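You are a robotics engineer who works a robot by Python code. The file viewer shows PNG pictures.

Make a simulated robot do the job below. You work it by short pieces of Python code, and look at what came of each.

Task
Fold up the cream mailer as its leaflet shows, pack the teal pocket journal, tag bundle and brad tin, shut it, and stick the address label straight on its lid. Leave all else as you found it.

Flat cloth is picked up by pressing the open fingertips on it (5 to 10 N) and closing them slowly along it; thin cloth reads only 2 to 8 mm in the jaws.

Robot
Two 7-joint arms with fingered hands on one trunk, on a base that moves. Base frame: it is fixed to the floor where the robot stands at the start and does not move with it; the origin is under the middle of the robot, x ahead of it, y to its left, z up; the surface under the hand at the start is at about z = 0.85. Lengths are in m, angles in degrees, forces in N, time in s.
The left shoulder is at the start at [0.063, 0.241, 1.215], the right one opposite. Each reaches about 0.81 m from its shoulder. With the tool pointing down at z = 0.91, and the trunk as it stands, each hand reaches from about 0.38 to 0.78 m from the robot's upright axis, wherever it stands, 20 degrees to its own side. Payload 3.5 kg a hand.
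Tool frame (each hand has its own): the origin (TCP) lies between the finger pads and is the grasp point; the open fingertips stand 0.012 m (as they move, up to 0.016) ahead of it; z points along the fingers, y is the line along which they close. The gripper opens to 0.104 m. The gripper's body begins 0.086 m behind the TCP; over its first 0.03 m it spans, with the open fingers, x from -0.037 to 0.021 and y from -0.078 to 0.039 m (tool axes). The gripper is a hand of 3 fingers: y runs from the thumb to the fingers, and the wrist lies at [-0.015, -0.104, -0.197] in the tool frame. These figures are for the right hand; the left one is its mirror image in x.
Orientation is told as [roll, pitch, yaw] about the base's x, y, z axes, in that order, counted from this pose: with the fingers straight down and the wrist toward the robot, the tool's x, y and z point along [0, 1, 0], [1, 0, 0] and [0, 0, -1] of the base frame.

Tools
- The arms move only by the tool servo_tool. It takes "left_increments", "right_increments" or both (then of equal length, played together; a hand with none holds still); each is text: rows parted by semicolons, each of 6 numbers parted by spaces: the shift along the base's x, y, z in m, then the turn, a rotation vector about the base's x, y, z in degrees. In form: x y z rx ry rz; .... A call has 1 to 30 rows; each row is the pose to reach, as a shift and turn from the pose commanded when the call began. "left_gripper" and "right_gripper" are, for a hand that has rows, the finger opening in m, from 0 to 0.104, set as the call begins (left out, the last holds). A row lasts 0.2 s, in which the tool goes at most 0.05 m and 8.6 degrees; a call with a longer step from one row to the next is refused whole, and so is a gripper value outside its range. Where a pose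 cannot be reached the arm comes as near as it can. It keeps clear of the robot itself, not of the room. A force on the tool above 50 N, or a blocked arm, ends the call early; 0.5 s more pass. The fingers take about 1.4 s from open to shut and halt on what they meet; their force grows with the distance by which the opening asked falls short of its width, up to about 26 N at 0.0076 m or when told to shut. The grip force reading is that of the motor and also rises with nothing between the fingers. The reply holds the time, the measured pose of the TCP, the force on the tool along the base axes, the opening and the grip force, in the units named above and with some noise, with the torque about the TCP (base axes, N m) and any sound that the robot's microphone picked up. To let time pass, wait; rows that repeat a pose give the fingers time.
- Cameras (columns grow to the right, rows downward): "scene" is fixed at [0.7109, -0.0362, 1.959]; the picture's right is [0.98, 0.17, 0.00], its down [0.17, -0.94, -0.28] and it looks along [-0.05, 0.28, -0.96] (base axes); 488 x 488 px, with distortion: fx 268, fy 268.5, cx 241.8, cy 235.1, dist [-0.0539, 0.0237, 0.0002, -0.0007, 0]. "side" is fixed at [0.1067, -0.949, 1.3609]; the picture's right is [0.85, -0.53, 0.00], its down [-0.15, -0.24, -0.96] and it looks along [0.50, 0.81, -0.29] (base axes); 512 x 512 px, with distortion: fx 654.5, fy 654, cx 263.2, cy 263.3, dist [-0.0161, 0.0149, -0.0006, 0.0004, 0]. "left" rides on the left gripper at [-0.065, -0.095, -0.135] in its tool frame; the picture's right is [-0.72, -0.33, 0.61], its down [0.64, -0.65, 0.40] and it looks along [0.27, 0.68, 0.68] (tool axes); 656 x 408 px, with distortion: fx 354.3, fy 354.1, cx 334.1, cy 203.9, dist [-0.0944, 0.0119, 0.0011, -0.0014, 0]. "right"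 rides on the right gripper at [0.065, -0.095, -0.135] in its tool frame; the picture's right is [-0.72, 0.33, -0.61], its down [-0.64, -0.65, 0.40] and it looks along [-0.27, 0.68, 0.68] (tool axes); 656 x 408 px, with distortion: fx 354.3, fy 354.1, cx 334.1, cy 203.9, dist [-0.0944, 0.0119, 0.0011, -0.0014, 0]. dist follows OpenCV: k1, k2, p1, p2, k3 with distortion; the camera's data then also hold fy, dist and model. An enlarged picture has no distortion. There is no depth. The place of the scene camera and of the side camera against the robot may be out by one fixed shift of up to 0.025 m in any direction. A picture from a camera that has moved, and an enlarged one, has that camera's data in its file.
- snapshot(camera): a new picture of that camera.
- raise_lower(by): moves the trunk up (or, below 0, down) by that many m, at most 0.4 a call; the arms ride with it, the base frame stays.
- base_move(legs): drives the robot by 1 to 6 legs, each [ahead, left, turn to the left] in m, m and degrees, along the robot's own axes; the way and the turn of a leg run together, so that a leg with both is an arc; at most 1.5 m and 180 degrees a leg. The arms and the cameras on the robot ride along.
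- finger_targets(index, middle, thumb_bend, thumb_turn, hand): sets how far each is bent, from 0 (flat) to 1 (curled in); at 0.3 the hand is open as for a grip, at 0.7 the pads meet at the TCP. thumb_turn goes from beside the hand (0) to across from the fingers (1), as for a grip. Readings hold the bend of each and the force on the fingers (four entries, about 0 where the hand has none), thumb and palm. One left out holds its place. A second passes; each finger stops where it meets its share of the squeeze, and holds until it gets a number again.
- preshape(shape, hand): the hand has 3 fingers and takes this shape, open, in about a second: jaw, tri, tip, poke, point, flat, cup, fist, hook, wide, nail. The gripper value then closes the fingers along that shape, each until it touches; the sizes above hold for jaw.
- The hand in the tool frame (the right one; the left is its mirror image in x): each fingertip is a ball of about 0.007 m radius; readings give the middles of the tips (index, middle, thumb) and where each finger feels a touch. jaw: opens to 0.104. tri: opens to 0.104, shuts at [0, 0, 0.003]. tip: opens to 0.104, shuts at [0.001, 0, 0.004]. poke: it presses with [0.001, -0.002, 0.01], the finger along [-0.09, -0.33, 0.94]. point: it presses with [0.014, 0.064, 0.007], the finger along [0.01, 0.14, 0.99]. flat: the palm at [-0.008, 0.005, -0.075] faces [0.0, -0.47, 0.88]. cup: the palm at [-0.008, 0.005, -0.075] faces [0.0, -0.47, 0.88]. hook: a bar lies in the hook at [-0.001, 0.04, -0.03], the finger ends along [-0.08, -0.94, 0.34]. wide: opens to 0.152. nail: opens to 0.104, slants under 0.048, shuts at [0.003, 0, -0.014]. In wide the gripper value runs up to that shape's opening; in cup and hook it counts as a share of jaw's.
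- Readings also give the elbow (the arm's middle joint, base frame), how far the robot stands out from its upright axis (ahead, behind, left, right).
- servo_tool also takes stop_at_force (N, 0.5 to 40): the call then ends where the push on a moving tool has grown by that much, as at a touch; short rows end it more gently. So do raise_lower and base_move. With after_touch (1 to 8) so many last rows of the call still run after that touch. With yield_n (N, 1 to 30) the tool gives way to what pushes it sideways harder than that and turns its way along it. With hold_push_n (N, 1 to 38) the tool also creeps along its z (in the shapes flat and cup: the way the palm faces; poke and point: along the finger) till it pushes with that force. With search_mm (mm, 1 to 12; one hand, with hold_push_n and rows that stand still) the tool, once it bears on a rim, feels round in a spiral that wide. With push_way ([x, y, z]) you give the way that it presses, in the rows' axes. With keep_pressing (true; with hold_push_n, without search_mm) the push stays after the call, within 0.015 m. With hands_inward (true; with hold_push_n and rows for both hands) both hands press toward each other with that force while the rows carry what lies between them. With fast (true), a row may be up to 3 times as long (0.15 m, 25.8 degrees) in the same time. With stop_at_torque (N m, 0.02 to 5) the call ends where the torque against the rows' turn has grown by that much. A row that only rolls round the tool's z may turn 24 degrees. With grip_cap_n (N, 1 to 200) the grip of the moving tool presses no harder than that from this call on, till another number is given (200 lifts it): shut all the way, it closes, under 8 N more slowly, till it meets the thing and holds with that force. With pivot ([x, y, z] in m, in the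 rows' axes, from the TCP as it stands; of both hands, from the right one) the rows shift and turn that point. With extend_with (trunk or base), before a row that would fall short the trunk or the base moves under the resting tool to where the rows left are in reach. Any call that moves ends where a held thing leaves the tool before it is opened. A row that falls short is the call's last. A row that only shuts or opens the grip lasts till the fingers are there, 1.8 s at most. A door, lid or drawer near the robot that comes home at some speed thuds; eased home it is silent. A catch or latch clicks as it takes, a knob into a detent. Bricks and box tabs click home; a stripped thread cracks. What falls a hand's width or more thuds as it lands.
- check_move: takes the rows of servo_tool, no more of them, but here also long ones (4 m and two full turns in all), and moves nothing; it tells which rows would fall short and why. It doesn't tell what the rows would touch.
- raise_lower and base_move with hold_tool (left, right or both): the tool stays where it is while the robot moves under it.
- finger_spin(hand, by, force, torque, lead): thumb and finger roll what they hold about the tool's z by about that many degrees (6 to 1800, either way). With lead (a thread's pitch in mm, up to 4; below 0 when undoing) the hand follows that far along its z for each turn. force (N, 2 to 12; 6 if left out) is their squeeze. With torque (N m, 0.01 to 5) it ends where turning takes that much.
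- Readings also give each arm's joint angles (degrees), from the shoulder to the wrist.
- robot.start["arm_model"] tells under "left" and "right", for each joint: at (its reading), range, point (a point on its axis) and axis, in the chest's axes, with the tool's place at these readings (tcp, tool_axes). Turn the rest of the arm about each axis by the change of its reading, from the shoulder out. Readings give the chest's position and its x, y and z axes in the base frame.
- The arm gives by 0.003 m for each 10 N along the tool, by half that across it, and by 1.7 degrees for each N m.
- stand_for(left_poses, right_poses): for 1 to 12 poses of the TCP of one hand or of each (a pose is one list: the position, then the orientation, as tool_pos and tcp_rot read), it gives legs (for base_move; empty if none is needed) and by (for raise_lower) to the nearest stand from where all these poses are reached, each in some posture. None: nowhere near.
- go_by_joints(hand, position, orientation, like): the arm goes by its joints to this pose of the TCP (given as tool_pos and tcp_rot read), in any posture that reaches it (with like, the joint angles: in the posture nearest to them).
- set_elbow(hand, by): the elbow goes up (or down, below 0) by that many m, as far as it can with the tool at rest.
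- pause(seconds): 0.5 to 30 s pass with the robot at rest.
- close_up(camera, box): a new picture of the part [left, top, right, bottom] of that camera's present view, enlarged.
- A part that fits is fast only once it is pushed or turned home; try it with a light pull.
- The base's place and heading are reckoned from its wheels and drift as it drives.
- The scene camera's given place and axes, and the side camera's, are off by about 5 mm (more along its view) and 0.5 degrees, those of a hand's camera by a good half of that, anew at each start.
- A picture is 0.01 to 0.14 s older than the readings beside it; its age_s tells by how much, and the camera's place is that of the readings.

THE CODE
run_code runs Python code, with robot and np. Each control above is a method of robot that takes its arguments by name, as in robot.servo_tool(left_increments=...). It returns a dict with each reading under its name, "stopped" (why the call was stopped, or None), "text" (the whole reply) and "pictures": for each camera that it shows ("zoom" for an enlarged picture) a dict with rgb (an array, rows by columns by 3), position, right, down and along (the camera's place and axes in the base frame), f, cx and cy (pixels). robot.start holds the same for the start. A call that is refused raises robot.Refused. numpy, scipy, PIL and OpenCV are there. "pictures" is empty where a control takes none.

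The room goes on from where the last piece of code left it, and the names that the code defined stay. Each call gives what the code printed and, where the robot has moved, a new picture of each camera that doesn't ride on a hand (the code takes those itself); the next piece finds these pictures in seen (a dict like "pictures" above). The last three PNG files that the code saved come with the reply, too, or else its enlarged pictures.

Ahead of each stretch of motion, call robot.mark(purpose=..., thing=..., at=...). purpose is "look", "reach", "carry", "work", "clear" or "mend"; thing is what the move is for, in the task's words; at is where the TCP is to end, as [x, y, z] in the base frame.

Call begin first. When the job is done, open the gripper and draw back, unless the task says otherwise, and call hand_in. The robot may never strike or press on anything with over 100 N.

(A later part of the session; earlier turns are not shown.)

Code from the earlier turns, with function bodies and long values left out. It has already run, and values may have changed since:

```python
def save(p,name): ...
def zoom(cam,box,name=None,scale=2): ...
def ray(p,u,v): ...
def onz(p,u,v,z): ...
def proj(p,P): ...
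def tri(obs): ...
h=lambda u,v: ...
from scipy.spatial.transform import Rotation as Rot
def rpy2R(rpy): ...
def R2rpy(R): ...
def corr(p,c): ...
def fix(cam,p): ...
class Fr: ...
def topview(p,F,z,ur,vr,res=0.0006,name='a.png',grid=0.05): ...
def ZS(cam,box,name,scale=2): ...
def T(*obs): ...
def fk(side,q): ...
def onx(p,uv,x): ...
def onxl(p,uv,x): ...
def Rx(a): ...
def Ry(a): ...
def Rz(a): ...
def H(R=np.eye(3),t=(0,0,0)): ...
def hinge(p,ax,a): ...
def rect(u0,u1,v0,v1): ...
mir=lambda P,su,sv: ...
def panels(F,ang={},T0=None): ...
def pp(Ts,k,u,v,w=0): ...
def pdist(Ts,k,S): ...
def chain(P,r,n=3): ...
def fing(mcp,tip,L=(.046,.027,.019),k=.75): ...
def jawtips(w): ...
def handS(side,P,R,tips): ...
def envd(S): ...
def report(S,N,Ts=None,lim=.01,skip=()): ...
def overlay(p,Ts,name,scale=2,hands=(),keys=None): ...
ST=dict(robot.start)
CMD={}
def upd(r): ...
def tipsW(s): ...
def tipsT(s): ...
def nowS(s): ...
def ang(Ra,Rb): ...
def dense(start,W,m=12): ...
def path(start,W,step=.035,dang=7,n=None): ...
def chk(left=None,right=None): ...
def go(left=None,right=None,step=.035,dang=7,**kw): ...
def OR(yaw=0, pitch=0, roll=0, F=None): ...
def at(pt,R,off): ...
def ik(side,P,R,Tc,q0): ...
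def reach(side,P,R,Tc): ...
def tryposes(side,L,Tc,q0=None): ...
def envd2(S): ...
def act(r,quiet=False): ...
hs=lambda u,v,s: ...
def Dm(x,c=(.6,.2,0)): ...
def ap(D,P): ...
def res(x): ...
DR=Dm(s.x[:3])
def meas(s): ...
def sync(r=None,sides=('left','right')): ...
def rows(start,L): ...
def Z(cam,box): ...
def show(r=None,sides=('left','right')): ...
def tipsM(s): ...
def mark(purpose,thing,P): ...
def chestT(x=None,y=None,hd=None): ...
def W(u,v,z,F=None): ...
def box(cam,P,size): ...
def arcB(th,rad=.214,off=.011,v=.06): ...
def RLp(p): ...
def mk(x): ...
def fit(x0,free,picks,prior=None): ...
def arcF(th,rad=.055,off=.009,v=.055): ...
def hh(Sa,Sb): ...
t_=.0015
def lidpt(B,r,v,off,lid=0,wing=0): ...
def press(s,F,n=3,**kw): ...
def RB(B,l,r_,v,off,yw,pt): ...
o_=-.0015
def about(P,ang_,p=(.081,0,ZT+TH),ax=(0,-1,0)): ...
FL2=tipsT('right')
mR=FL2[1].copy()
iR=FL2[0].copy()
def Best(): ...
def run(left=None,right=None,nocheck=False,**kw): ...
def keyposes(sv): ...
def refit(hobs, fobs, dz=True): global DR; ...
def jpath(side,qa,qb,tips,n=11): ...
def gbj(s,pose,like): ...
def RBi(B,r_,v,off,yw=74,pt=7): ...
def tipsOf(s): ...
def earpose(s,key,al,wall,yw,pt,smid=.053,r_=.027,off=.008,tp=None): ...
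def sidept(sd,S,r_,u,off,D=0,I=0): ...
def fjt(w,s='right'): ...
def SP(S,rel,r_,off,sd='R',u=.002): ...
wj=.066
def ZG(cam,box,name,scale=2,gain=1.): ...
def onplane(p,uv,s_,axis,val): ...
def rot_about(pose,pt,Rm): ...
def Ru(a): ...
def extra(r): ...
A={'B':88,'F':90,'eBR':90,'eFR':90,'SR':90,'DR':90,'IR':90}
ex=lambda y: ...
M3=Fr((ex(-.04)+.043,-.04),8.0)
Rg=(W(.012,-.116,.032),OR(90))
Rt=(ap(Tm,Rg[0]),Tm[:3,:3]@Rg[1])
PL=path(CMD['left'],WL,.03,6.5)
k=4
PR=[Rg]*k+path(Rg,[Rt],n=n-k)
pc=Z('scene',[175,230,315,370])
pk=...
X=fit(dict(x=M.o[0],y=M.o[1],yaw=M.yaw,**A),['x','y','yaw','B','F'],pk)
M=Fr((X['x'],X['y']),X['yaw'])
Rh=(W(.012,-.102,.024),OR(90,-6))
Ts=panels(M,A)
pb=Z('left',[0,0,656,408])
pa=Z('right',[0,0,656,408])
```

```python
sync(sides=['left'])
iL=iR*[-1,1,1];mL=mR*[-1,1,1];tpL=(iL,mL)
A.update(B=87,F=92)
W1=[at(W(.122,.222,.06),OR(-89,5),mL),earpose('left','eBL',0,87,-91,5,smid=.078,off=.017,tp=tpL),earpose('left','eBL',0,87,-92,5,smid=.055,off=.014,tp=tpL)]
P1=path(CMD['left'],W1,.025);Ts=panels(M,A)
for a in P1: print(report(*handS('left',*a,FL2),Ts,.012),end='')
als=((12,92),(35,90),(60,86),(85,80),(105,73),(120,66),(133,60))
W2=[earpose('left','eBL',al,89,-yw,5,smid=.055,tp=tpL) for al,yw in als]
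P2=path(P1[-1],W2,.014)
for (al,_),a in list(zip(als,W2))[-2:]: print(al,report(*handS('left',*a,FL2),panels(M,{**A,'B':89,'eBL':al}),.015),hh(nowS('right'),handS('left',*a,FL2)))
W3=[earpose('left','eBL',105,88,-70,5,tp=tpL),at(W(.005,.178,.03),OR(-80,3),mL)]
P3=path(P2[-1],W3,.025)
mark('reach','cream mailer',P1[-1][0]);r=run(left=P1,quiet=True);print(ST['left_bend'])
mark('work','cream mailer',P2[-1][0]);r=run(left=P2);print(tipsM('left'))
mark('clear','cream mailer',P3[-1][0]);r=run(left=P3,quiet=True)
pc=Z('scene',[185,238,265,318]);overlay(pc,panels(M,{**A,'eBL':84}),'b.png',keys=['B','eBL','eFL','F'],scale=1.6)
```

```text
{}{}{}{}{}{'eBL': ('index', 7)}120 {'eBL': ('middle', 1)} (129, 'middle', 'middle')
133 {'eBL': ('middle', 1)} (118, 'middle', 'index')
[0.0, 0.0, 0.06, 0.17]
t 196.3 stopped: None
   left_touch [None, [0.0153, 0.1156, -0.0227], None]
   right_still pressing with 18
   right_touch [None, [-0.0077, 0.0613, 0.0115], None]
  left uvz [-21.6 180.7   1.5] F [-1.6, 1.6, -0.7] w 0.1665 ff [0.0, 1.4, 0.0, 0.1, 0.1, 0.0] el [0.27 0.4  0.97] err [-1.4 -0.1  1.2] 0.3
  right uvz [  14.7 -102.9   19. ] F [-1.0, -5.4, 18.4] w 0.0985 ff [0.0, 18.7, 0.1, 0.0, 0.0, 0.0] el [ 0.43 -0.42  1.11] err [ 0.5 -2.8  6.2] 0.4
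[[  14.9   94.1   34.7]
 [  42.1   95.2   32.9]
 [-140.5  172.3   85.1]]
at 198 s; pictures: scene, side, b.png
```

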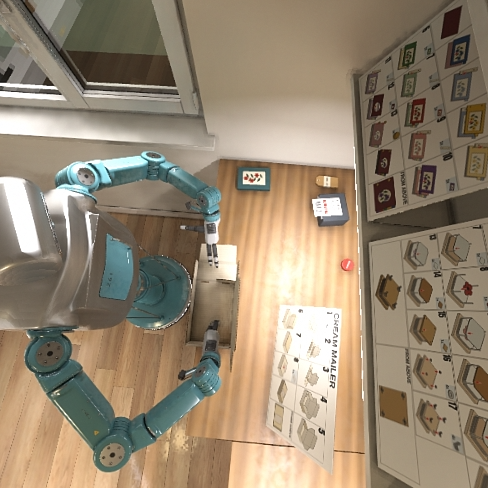

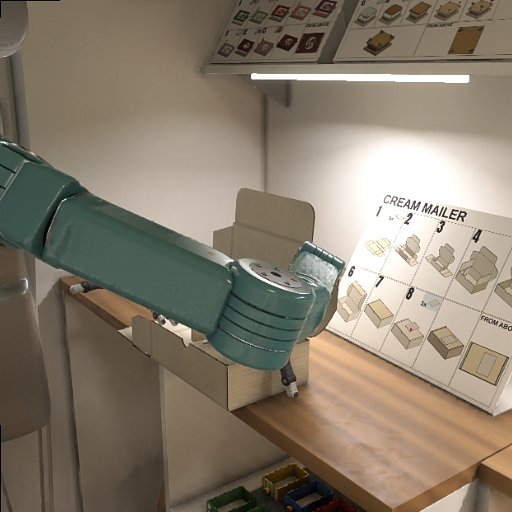

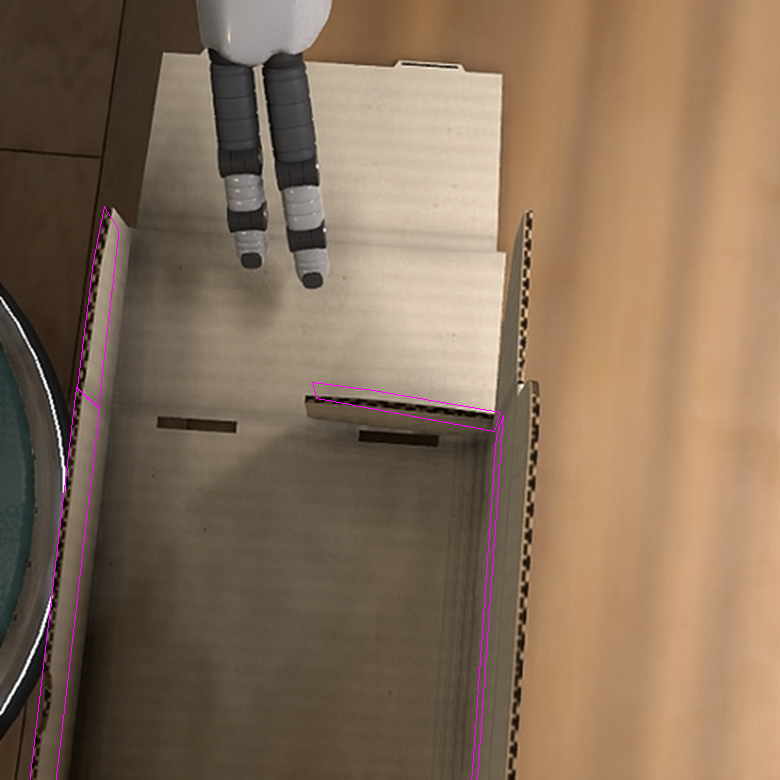

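```python
A.update(eBL=88)
W1=[at(W(-.03,.219,.032),OR(-82,3),mL),at(W(-.085,.223,.032),OR(-82,2),mL),earpose('left','eFL',0,92,-82,2,smid=.062,off=.014,tp=tpL)]
P1=path(CMD['left'],W1,.022);Ts=panels(M,A)
for a in P1: print(report(*handS('left',*a,FL2),Ts,.012),end='')
als=((12,82,.06),(35,86,.056),(60,92,.05),(85,97,.045),(105,101,.042),(122,104,.04),(133,106,.038))
W2=[earpose('left','eFL',al,90,-yw,3,smid=sm,r_=.027,tp=tpL) for al,yw,sm in als]
P2=path(P1[-1],W2,.014)
print(report(*handS('left',*W2[-1],FL2),panels(M,{**A,'eFL':133}),.02))
W3=[earpose('left','eFL',102,90,-100,3,smid=.043,tp=tpL),at(W(-.03,.185,.03),OR(-93,4),mL)]
P3=path(P2[-1],W3,.025)
mark('reach','cream mailer',P1[-1][0]);r=run(left=P1,quiet=True)
mark('work','cream mailer',P2[-1][0]);r=run(left=P2);print(tipsM('left'))
mark('clear','cream mailer',P3[-1][0]);r=run(left=P3,quiet=True)
pc=Z('scene',[185,238,265,318]);overlay(pc,panels(M,{**A,'eFL':84}),'b.png',keys=['B','eBL','eFL','F','IL'],scale=1.6)
```

```text
{}{}{}{}{}{}{'eFL': ('middle', 5)}{'eFL': ('middle', 7)}{'base': ('middle', 17), 'F': ('index', 18), 'eFL': ('index', 0)}
t 202.9 stopped: None
   left_touch [[-0.0151, 0.1017, -0.0219], [0.0065, 0.1174, -0.0227], None]
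   right_still pressing with 18
   right_touch [None, [-0.0076, 0.0616, 0.0113], None]
  left uvz [-17.8 195.    4.5] F [0.9, 3.4, -0.1] w 0.167 ff [2.2, 1.4, 0.0, 0.1, 0.0, 0.0] el [0.34 0.39 1.02] err [-0.6 -0.6  1.7] 0.3
  right uvz [  14.7 -102.5   18.3] F [-1.9, -3.7, 19.2] w 0.0983 ff [0.1, 18.5, 0.0, 0.0, 0.0, 0.1] el [ 0.43 -0.42  1.11] err [ 0.5 -2.4  5.5] 0.3
[[ -54.2  108.1   32.9]
 [ -38.4   88.8   32.3]
 [-106.9  271.4   91.3]]
at 204 s; pictures: scene, side, b.png
```

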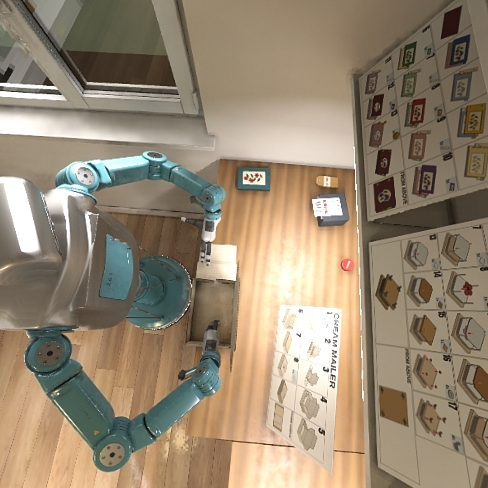

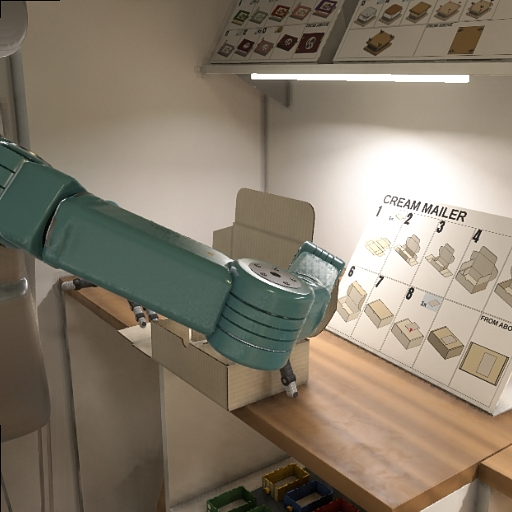

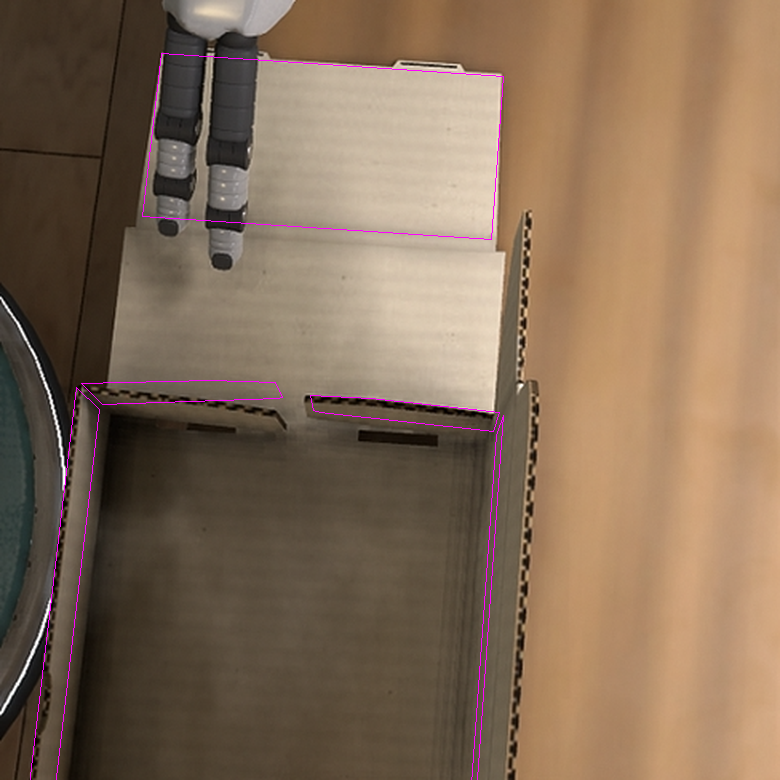

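```python
A.update(eFL=93)
W1=[at(W(-.048,.27,.028),OR(-88,7),mL),at(W(-.056,.30,.004),OR(-84,10),mL),at(W(-.058,.29,-.021),OR(-83,11),mL),at(W(-.058,.25,-.022),OR(-83,11),mL)]
P1=path(CMD['left'],W1,.025);Ts=panels(M,A)
for a in P1: print(report(*handS('left',*a,FL2),Ts,.012),end='')
sq=((8,-.056,.017,11),(22,-.044,.011,11),(40,-.024,.009,10),(60,-.005,.008,7),(78,.006,.008,4),(90,.01,.008,2))
W2=[at(sidept('L',S,.128 if S<70 else .124,u,off),OR(-84-S/15,pt),mL) for S,u,off,pt in sq]
P2=path(P1[-1],W2,.018)
q=np.array(ST['left_joint angles']);Tc=chestT()
for a in P1[::3]+P2[::4]:
    q,e,el=ik('left',*a,Tc,q);print(el.round(2),round(float(envd2(np.array([[*el,.07]]))[0]),3),end=' ')
mark('reach','cream mailer',P1[-1][0]);r=run(left=P1,quiet=True);print(tipsM('left'),ST['left_finger forces'],ST['left_elbow'])
mark('work','cream mailer',P2[-1][0]);r=run(left=P2);print(tipsM('left'))
Ts=panels(M,{**A,'SL':90})
pc=Z('scene',[185,238,265,318]);overlay(pc,Ts,'b.png',keys=['B','eBL','eFL','F','IL','SL'],scale=1.6)
```

```text
{}{}{}{}{}{'table': ('middle', 10)}{'table': ('middle', 12)}{}{'table': ('middle', 11), 'IL': ('middle', 1)}[0.25 0.47 1.02] 0.023 [0.21 0.5  1.03] -0.01 [0.18 0.5  1.02] -0.01 [0.19 0.49 1.01] -0.001 [0.22 0.49 1.03] -0.002 [0.27 0.48 1.04] 0.018 [0.32 0.45 1.05] 0.057 [[ -81.   260.   -19.5]
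 [ -57.5  251.6  -23.6]
 [-193.5  397.3   17.4]] [0.0, 0.1, 0.0, 0.0, 0.0, 0.1] [0.1856, 0.4803, 1.0077]
t 209.8 stopped: None
   left_touch [None, [0.0126, 0.1222, -0.0315], None]
   right_still pressing with 18
   right_touch [None, [-0.0079, 0.0619, 0.0122], None]
  left uvz [ -1.2 235.7 103.9] F [-0.1, 0.6, 0.1] w 0.167 ff [0.1, 0.8, 0.1, 0.0, 0.0, 0.1] el [0.34 0.43 1.05] err [-0.9 -0.2 -0.5] 0.4
  right uvz [  15.3 -100.8   18.4] F [-0.8, -5.0, 19.5] w 0.0986 ff [0.0, 18.7, 0.0, 0.0, 0.0, 0.0] el [ 0.43 -0.42  1.11] err [ 0.9 -0.7  5.6] 0.4
[[ -12.6  140.   132.6]
 [   7.6  122.7  136.8]
 [-107.8  283.6  191.5]]
at 210 s; pictures: scene, side, b.png
```

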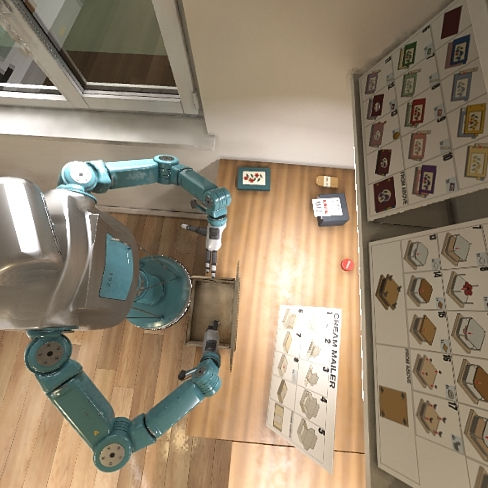

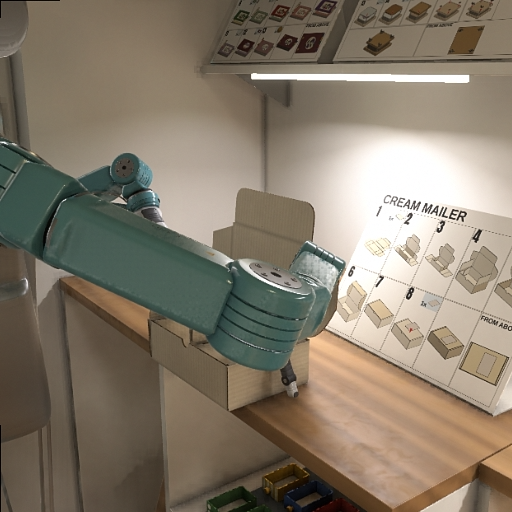

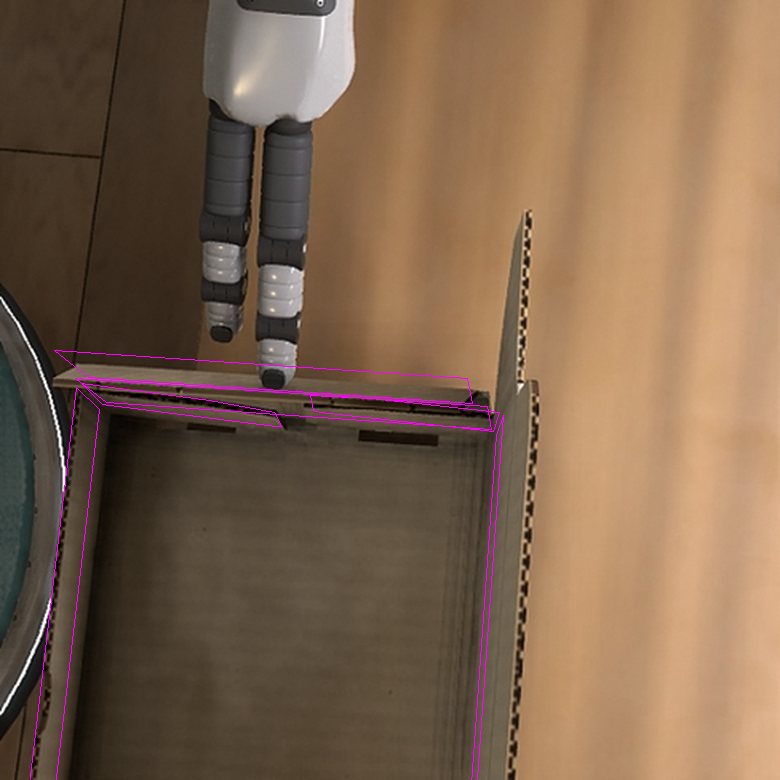

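```python
fl=fjt(wj,'left')
def SPL(S,rel,r_,off): return SP(S,rel,r_,off,'L',.002)
Wt=[at(SPL(87,24,.046,.0075),OR(-90,25),fl)]
Pt=path(CMD['left'],Wt,n=11)
sq=((88,45,26),(89,70,25),(89,95,23),(89,112,17))
W2=[at(SPL(S,rel,.05+rel/60000,.0075),OR(-90,pt),fl) for S,rel,pt in sq]
P2=path(Pt[-1],W2,.014)
for (S,rel,_),a in zip(((87,24,0),)+sq,Wt+W2):
    Ts=panels(M,{**A,'SL':S,'DL':rel*.53,'IL':rel*.47});Sa=handS('left',*a,jawtips(wj));print(S,rel,report(*Sa,Ts,.015),hh(nowS('right'),Sa))
mark('work','cream mailer',P2[-1][0])
r=run(left=Pt,lg=wj);print(tipsM('left'),ST['left_bend'])
pc=Z('scene',[185,238,265,318]);overlay(pc,None,'b.png',scale=1.3)
```

```text
87 24 {'IL': ('middle', 0)} (154, 'middle', 'middle')
88 45 {'IL': ('middle', 0)} (133, 'middle', 'middle')
89 70 {'SL': ('thumb', 14), 'IL': ('index', 0)} (108, 'middle', 'middle')
89 95 {'eFL': ('thumb', 13), 'eBL': ('thumb', 9), 'SL': ('thumb', 7), 'IL': ('index', 0)} (91, 'middle', 'middle')
89 112 {'eBL': ('thumb', 11), 'SL': ('thumb', 9), 'IL': ('index', 0)} (84, 'middle', 'middle')
t 212.5 stopped: None
   left_touch [None, [0.0115, 0.0582, -0.0033], None]
   right_still pressing with 18
   right_touch [None, [-0.0077, 0.0624, 0.0102], None]
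  left uvz [  0.1 154.5 116.2] F [-0.1, 0.2, 0.1] w 0.0672 ff [0.1, 1.1, 0.0, 0.1, 0.1, 0.0] el [0.33 0.4  1.01] err [ 0.4  1.7 -1.2] 0.3
  right uvz [  15.2 -100.8   18.1] F [-0.7, -5.1, 18.9] w 0.0986 ff [0.0, 18.6, 0.0, 0.1, 0.0, 0.0] el [ 0.43 -0.42  1.11] err [ 0.8 -0.7  5.3] 0.4
[[ -7.2 115.7 129. ]
 [ 10.4 115.8 129.7]
 [  0.3 190.5  96.1]] [0.44, 0.44, 0.44, 0.99]
at 212 s; pictures: scene, side, b.png
```

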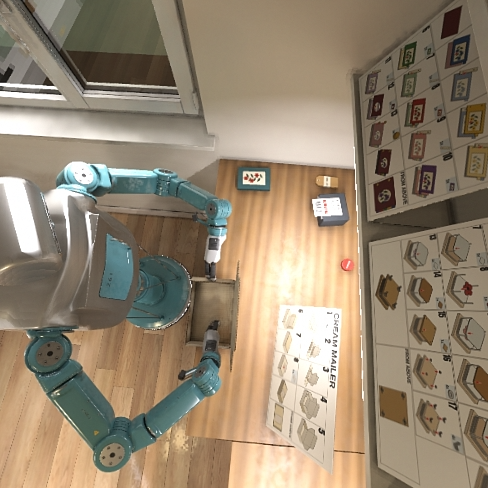

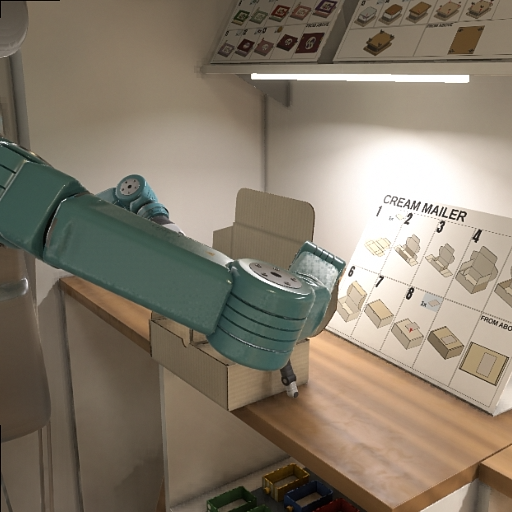

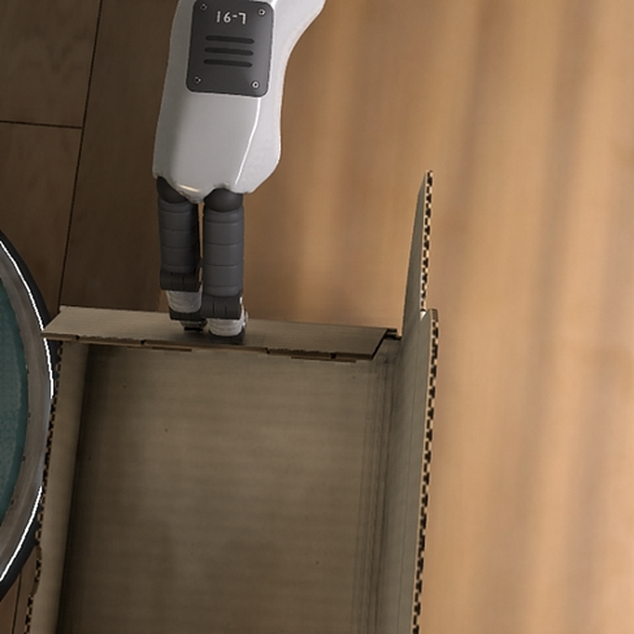

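```python
import inspect
print(len(P2))
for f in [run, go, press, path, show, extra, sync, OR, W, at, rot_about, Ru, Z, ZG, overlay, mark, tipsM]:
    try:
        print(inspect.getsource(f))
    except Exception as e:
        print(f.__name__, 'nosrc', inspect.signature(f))
for P,R in P2:
    print(np.round(M.l(P)*1000,1))
Z('scene',[175,230,315,370])
```

```text
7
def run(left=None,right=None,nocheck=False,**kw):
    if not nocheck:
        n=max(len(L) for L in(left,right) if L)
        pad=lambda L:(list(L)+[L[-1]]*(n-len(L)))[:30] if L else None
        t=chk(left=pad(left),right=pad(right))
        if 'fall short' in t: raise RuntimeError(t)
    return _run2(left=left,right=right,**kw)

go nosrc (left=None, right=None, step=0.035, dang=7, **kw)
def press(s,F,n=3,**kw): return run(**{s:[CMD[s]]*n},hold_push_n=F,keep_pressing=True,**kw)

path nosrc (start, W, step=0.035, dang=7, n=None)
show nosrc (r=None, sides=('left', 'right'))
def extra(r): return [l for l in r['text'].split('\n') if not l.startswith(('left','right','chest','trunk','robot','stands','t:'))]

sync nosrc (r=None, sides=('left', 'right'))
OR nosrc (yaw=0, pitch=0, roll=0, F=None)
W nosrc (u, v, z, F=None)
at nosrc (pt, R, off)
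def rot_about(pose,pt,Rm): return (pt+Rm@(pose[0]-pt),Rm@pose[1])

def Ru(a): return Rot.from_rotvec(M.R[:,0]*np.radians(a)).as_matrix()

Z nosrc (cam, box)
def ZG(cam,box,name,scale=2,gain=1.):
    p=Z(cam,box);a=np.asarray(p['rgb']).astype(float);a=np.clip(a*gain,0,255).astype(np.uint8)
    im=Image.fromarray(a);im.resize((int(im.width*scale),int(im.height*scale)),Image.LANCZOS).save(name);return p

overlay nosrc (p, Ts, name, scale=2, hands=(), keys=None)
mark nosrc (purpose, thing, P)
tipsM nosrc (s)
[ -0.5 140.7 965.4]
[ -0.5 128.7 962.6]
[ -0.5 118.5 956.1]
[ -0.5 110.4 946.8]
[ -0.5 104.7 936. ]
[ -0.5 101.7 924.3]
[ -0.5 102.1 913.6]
at 212 s; pictures: 316_zoom.png
```

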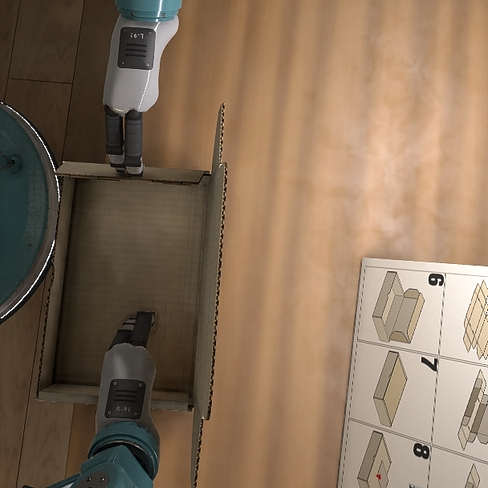

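```python
r=run(left=P2)
print(extra(r)); print(tipsM('left'))
Z('scene',[175,230,315,370])
Z('side',[250,180,450,380])
```

```text
t 214.4 stopped: None
   left_touch [[-0.0057, 0.0373, 0.0098], [0.0108, 0.0409, 0.0127], None]
   right_still pressing with 18
   right_touch [None, [-0.0076, 0.0622, 0.0114], None]
  left uvz [ -0.8 102.1  64.6] F [-1.8, -0.7, 1.7] w 0.0681 ff [0.4, 1.2, 0.0, 0.1, 0.0, 0.0] el [0.34 0.36 1.01] err [-0.3 -0.   0. ] 0.3
  right uvz [  15.2 -101.1   17.7] F [-0.9, -3.4, 18.1] w 0.0982 ff [0.0, 17.7, 0.0, 0.0, 0.0, 0.0] el [ 0.43 -0.42  1.11] err [ 0.8 -1.   4.9] 0.4
[]
[[ -8.2  61.9  71.9]
 [  9.4  61.9  72.7]
 [ -0.4 140.5  49.6]]
at 214 s; pictures: scene, side, 319_zoom.png, 320_zoom.png
```

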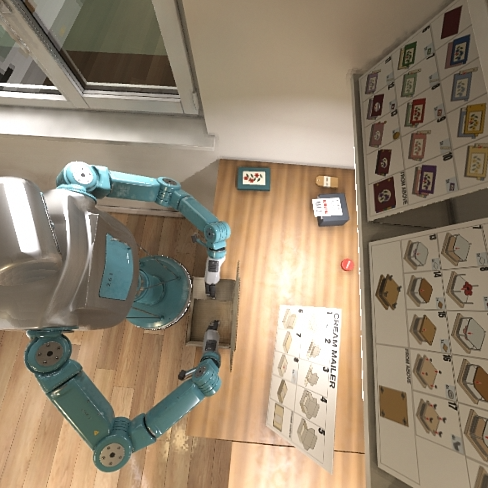

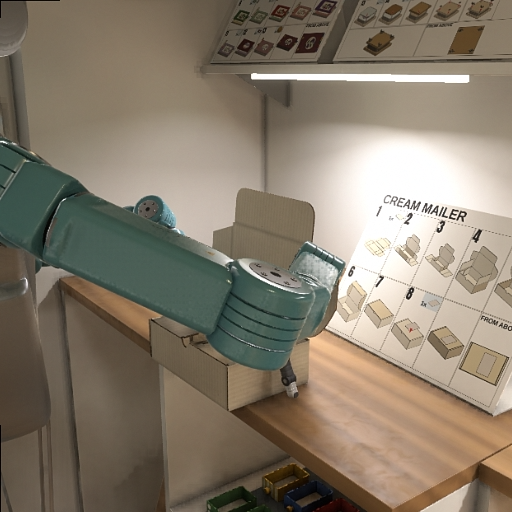

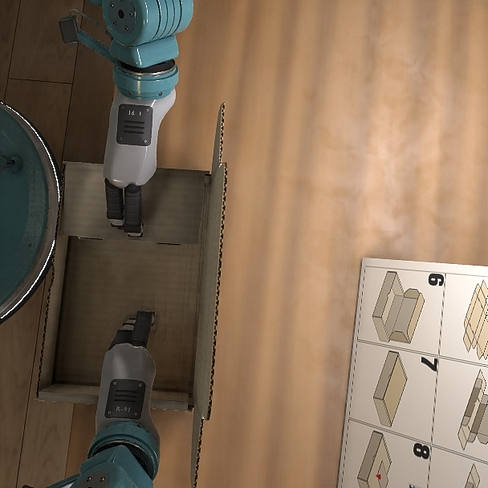

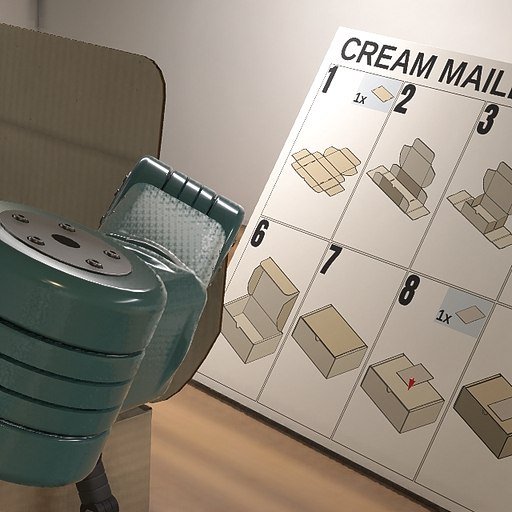

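```python
for v,z,pt,w in [(.101,.047,11,.05),(.109,.035,3,.031)]:
    r=go(left=[(W(0,v,z),OR(-90,pt))],step=.008,dang=3,lg=w)
    print(extra(r)); print(tipsM('left'))
Z('scene',[175,230,315,370])
```

```text
t 215.5 stopped: None
   left_touch [[-0.0064, 0.0298, 0.0079], [0.013, 0.0318, 0.0099], [-0.0018, -0.0235, 0.0049]]
   right_still pressing with 18
   right_touch [None, [-0.0085, 0.0613, 0.0119], None]
  left uvz [ -0.9 101.4  46.5] F [0.1, -0.8, 2.2] w 0.0516 ff [2.1, 0.5, 0.0, 0.0, 1.4, 0.1] el [0.35 0.35 1.01] err [-1.   0.3 -0.5] 0.4
  right uvz [  15.4 -101.5   18.7] F [-1.1, -4.0, 19.1] w 0.099 ff [0.0, 19.4, 0.0, 0.0, 0.1, 0.0] el [ 0.43 -0.42  1.11] err [ 1.1 -1.4  5.9] 0.7
[]
[[ -7.5  67.7  49.3]
 [  9.3  66.2  49.1]
 [ -1.6 130.9  37. ]]
t 216.8 stopped: None
   left_touch [[-0.0059, 0.0221, 0.0061], [0.0108, 0.0221, 0.0065], None]
   right_still pressing with 18
   right_touch [None, [-0.0082, 0.062, 0.011], None]
  left uvz [ -2.6 107.8  34.8] F [1.7, -1.3, 2.2] w 0.0387 ff [2.2, 0.5, 0.0, 0.0, 0.4, 0.0] el [0.36 0.35 1.02] err [-2.5 -1.4 -0.2] 0.3
  right uvz [  15.  -102.    17.6] F [-1.5, -3.8, 17.6] w 0.099 ff [0.1, 18.5, 0.1, 0.0, 0.1, 0.0] el [ 0.43 -0.42  1.11] err [ 0.7 -1.9  4.8] 0.6
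[]
[[ -8.   82.1  31.9]
 [  8.2  81.2  33.1]
 [ -4.2 130.5  31.3]]
at 217 s; pictures: scene, side, 326_zoom.png
```

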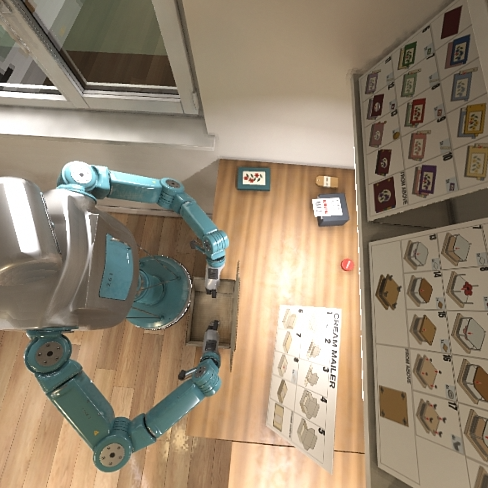

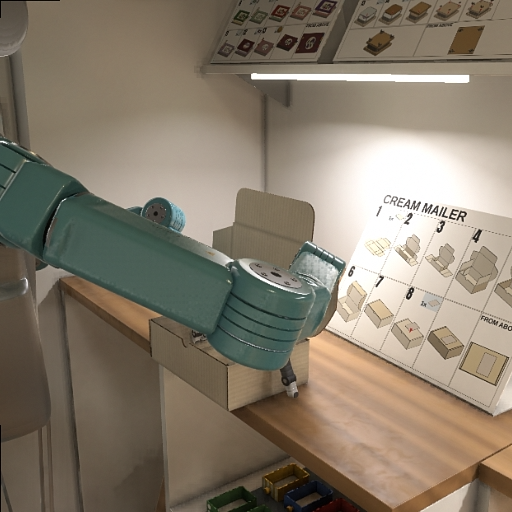

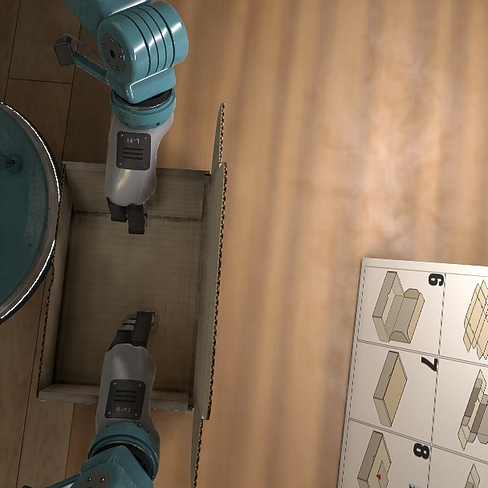

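```python
r=go(left=[(W(0,.114,.028),OR(-90,0))],step=.004,dang=3,lg=0.0)
print(extra(r)); print(tipsM('left'))
Z('scene',[175,230,315,370])
```

```text
t 218.9 stopped: None
   left_touch [[-0.0065, 0.0136, 0.005], [0.0114, 0.0139, 0.0055], [-0.0012, -0.0114, 0.0013]]
   right_still pressing with 18
   right_touch [None, [-0.0079, 0.0619, 0.0112], None]
  left uvz [ -2.4 112.5  33.5] F [-2.7, 0.9, 9.1] w 0.0243 ff [11.4, 5.2, 0.1, 0.0, 16.0, 0.0] el [0.37 0.35 1.03] err [-2.3 -1.7  5.5] 0.5
  right uvz [  14.6 -101.5   17.9] F [-0.3, -3.8, 18.2] w 0.099 ff [0.0, 18.4, 0.0, 0.0, 0.0, 0.1] el [ 0.43 -0.42  1.11] err [ 0.3 -1.5  5.1] 0.6
[]
[[ -8.   95.   31.1]
 [  8.2  94.6  30.1]
 [ -3.8 128.5  30.9]]
at 219 s; pictures: scene, side, 330_zoom.png
```

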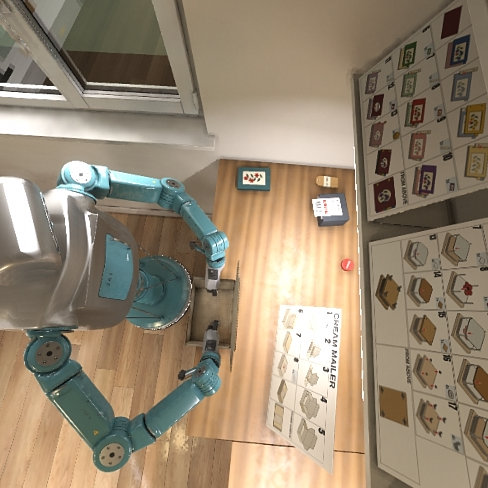

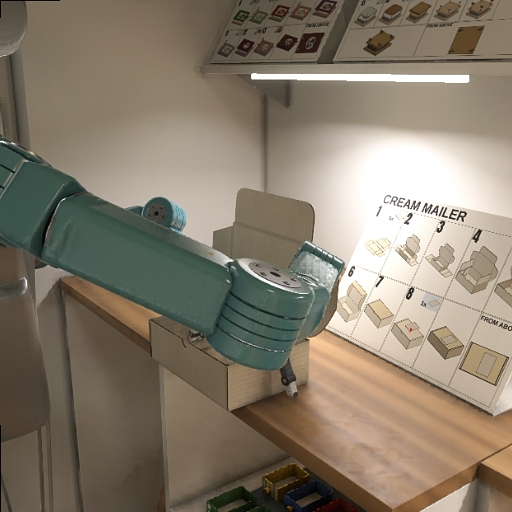

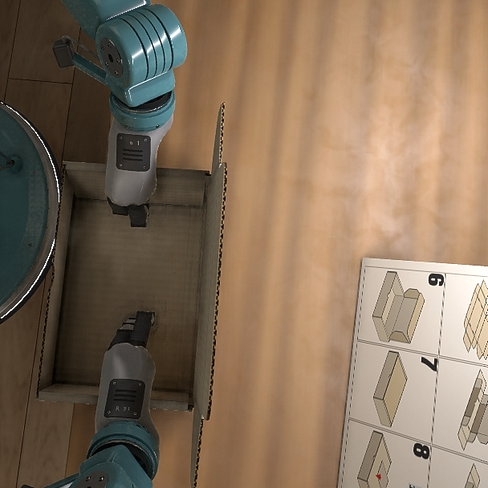

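```python
P0,R0=CMD['left']
P0=P0+np.array([0,0,0.005])
th=tipsW('left')[2]
rows=[rot_about((P0,R0),th,Ru(-a)) for a in (3,6,9,12,12)]
for P,R in rows: print(np.round(M.l(P)*1000,1))
r=run(left=rows)
print(extra(r)); print(tipsM('left'))
Z('scene',[175,230,315,370])
```

```text
[  0.  114.1 882.1]
[  0.  114.2 882.2]
[ -0.  114.3 882.2]
[  0.  114.4 882.3]
[  0.  114.4 882.3]
Traceback (most recent call last):
  File "code94", line 6, in <module>
    r=run(left=rows)
  File "code56", line 9, in run
    t=chk(left=pad(left),right=pad(right))
TypeError: 'list' object is not callable
at 219 s; pictures: none, as the robot has not moved
```

```python
RW=rows
def rows(start,L):
    Q=DR[:3,:3]
    return '; '.join(' '.join('%.5f'%a for a in np.r_[Q.T@(P-start[0]),Q.T@Rot.from_matrix(R@start[1].T).as_rotvec(degrees=True)]) for P,R in L)
print(rows(CMD['left'],RW))
r=run(left=RW)
print(extra(r)); print(tipsM('left'))
Z('scene',[175,230,315,370])
```

```text
-0.00001 0.00011 0.00508 -2.98497 -0.29995 0.00000; -0.00002 0.00022 0.00515 -5.96993 -0.59991 -0.00000; -0.00003 0.00033 0.00522 -8.95490 -0.89986 0.00000; -0.00004 0.00045 0.00528 -11.93987 -1.19982 0.00000; -0.00004 0.00045 0.00528 -11.93987 -1.19982 0.00000
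t 220.2 stopped: None
   left_touch [[-0.0065, 0.0116, 0.0047], [0.0098, 0.0118, 0.0035], [-0.0007, -0.0078, 0.0021]]
   right_still pressing with 18
   right_touch [None, [-0.0085, 0.0616, 0.0114], None]
  left uvz [ -1.5 117.4  32.6] F [-1.9, 4.4, 0.0] w 0.0223 ff [10.8, 4.5, 0.0, 0.0, 21.0, 0.0] el [0.34 0.36 1.01] err [-1.8  2.7 -0.7] 83.9
  right uvz [  14.3 -101.7   17.6] F [-0.9, -3.0, 18.7] w 0.099 ff [0.1, 18.7, 0.0, 0.1, 0.0, 0.0] el [ 0.43 -0.42  1.11] err [ 0.  -1.7  4.8] 83.8
[]
[[-19.1 120.5  28.3]
 [-17.2 105.6  32.1]
 [ 10.6 119.4  31.7]]
at 220 s; pictures: scene, side, 334_zoom.png
```

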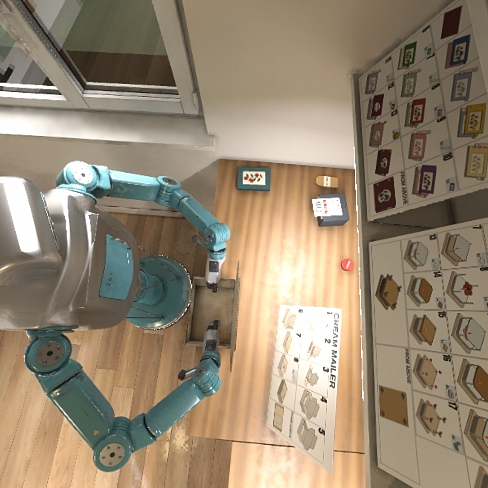

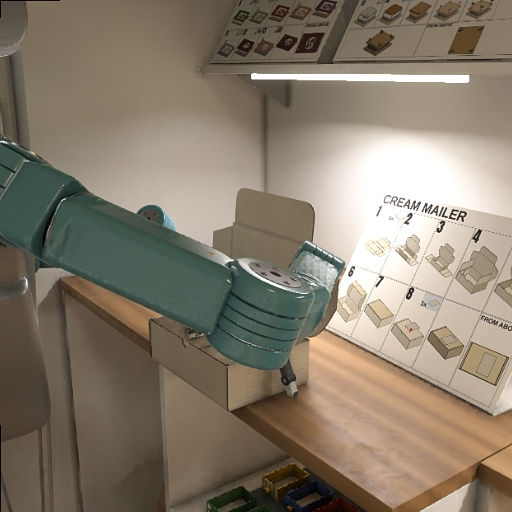

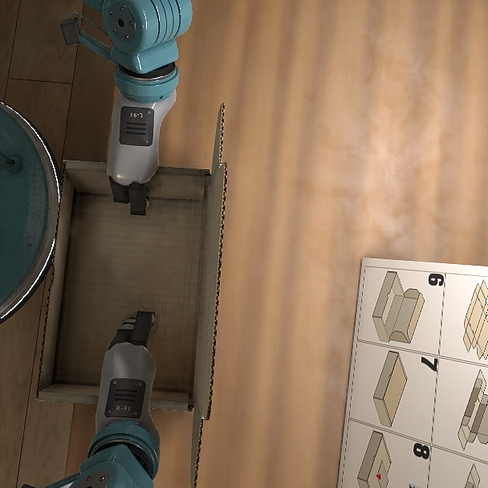

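```python
R0=np.array([[0,1,0],[1,0,0],[0,0,-1.]]).T
show(); print(tipsM('left'), tipsM('right'))
GUARD={k:v for k,v in globals().items() if (callable(v) and not k.startswith('__')) or k in('R0','ZT','TH','DR','CC','AM','PAN')}
def guard():
    for k,v in GUARD.items():
        if k!='f' and globals()[k] is not v: print('CHANGED',k)
ZG('left',[164,40,494,370],'a.png',1.5,1.3)
ZG('right',[100,0,508,408],'b.png',1.5,1.3)
ZG('scene',[185,260,245,320],'c.png',1.5,1.3)
```

```text
t 220.2 stopped: None
   left_touch [[-0.0065, 0.0116, 0.0047], [0.0098, 0.0118, 0.0035], [-0.0007, -0.0078, 0.0021]]
   right_still pressing with 18
   right_touch [None, [-0.0085, 0.0616, 0.0114], None]
  left uvz [ -1.5 117.4  32.6] F [-1.9, 4.4, 0.0] w 0.0223 ff [10.8, 4.5, 0.0, 0.0, 21.0, 0.0] el [0.34 0.36 1.01] err [-1.8  2.7 -0.7] 0.4
  right uvz [  14.3 -101.7   17.6] F [-0.9, -3.0, 18.7] w 0.099 ff [0.1, 18.7, 0.0, 0.1, 0.0, 0.0] el [ 0.43 -0.42  1.11] err [ 0.  -1.7  4.8] 0.6
[[ -7.3  99.9  32.6]
 [  8.2 100.2  33.3]
 [ -2.3 129.2  29.7]] [[   9.   -44.5    9.7]
 [  25.1  -43.    10.3]
 [  14.1 -161.5   20.6]]
at 222 s; pictures: a.png, b.png, c.png
```

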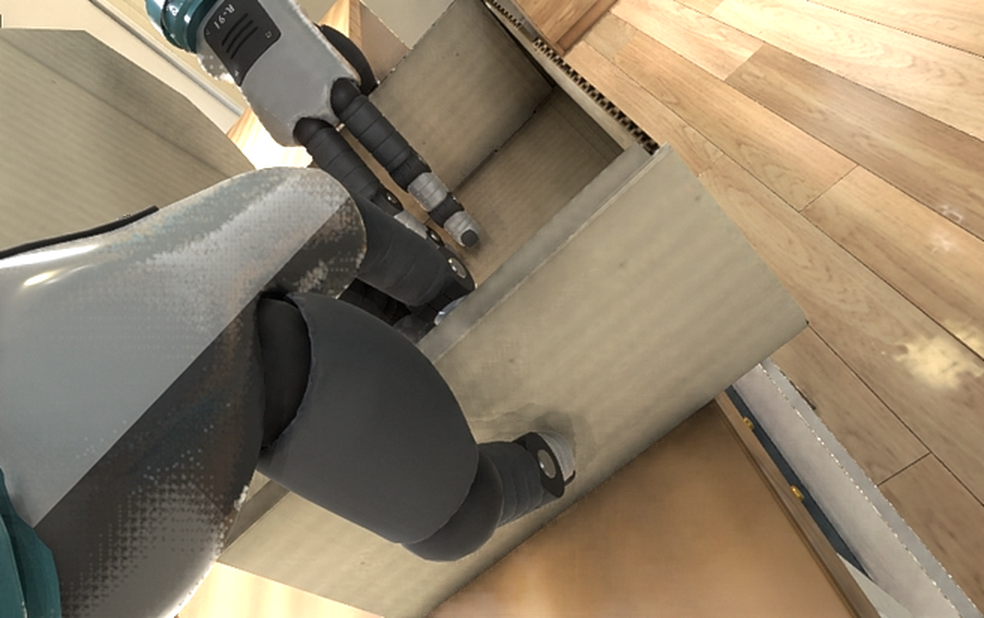

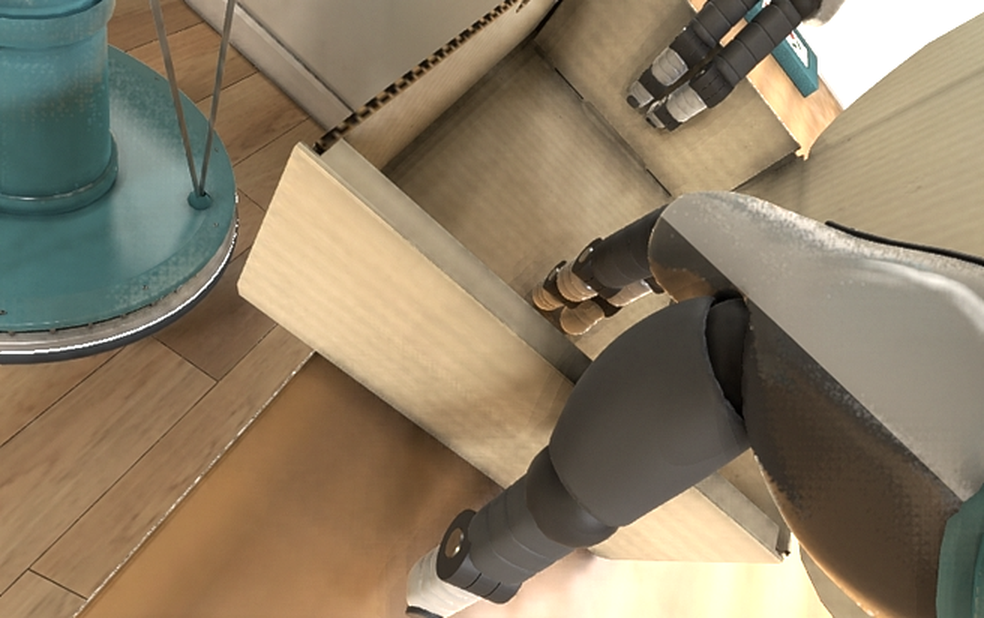

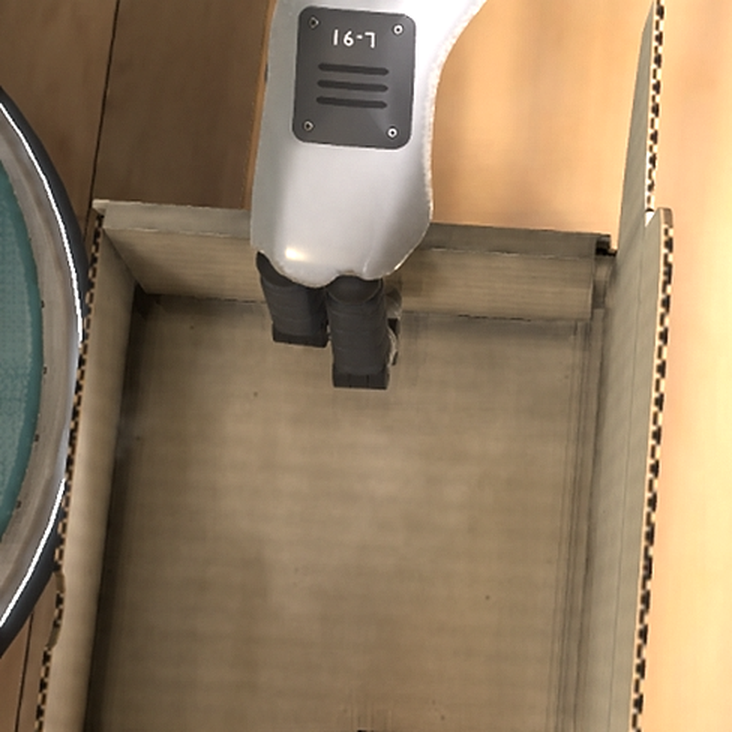

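```python
pA=ZG('right',[335,0,475,140],'a.png',1.5,1.4)
pB=ZG('scene',[190,272,240,302],'c.png',2,1.5)
pC=ZG('left',[340,30,470,160],'b.png',1.5,1.4)
```

```text
at 222 s; pictures: a.png, c.png, b.png
```

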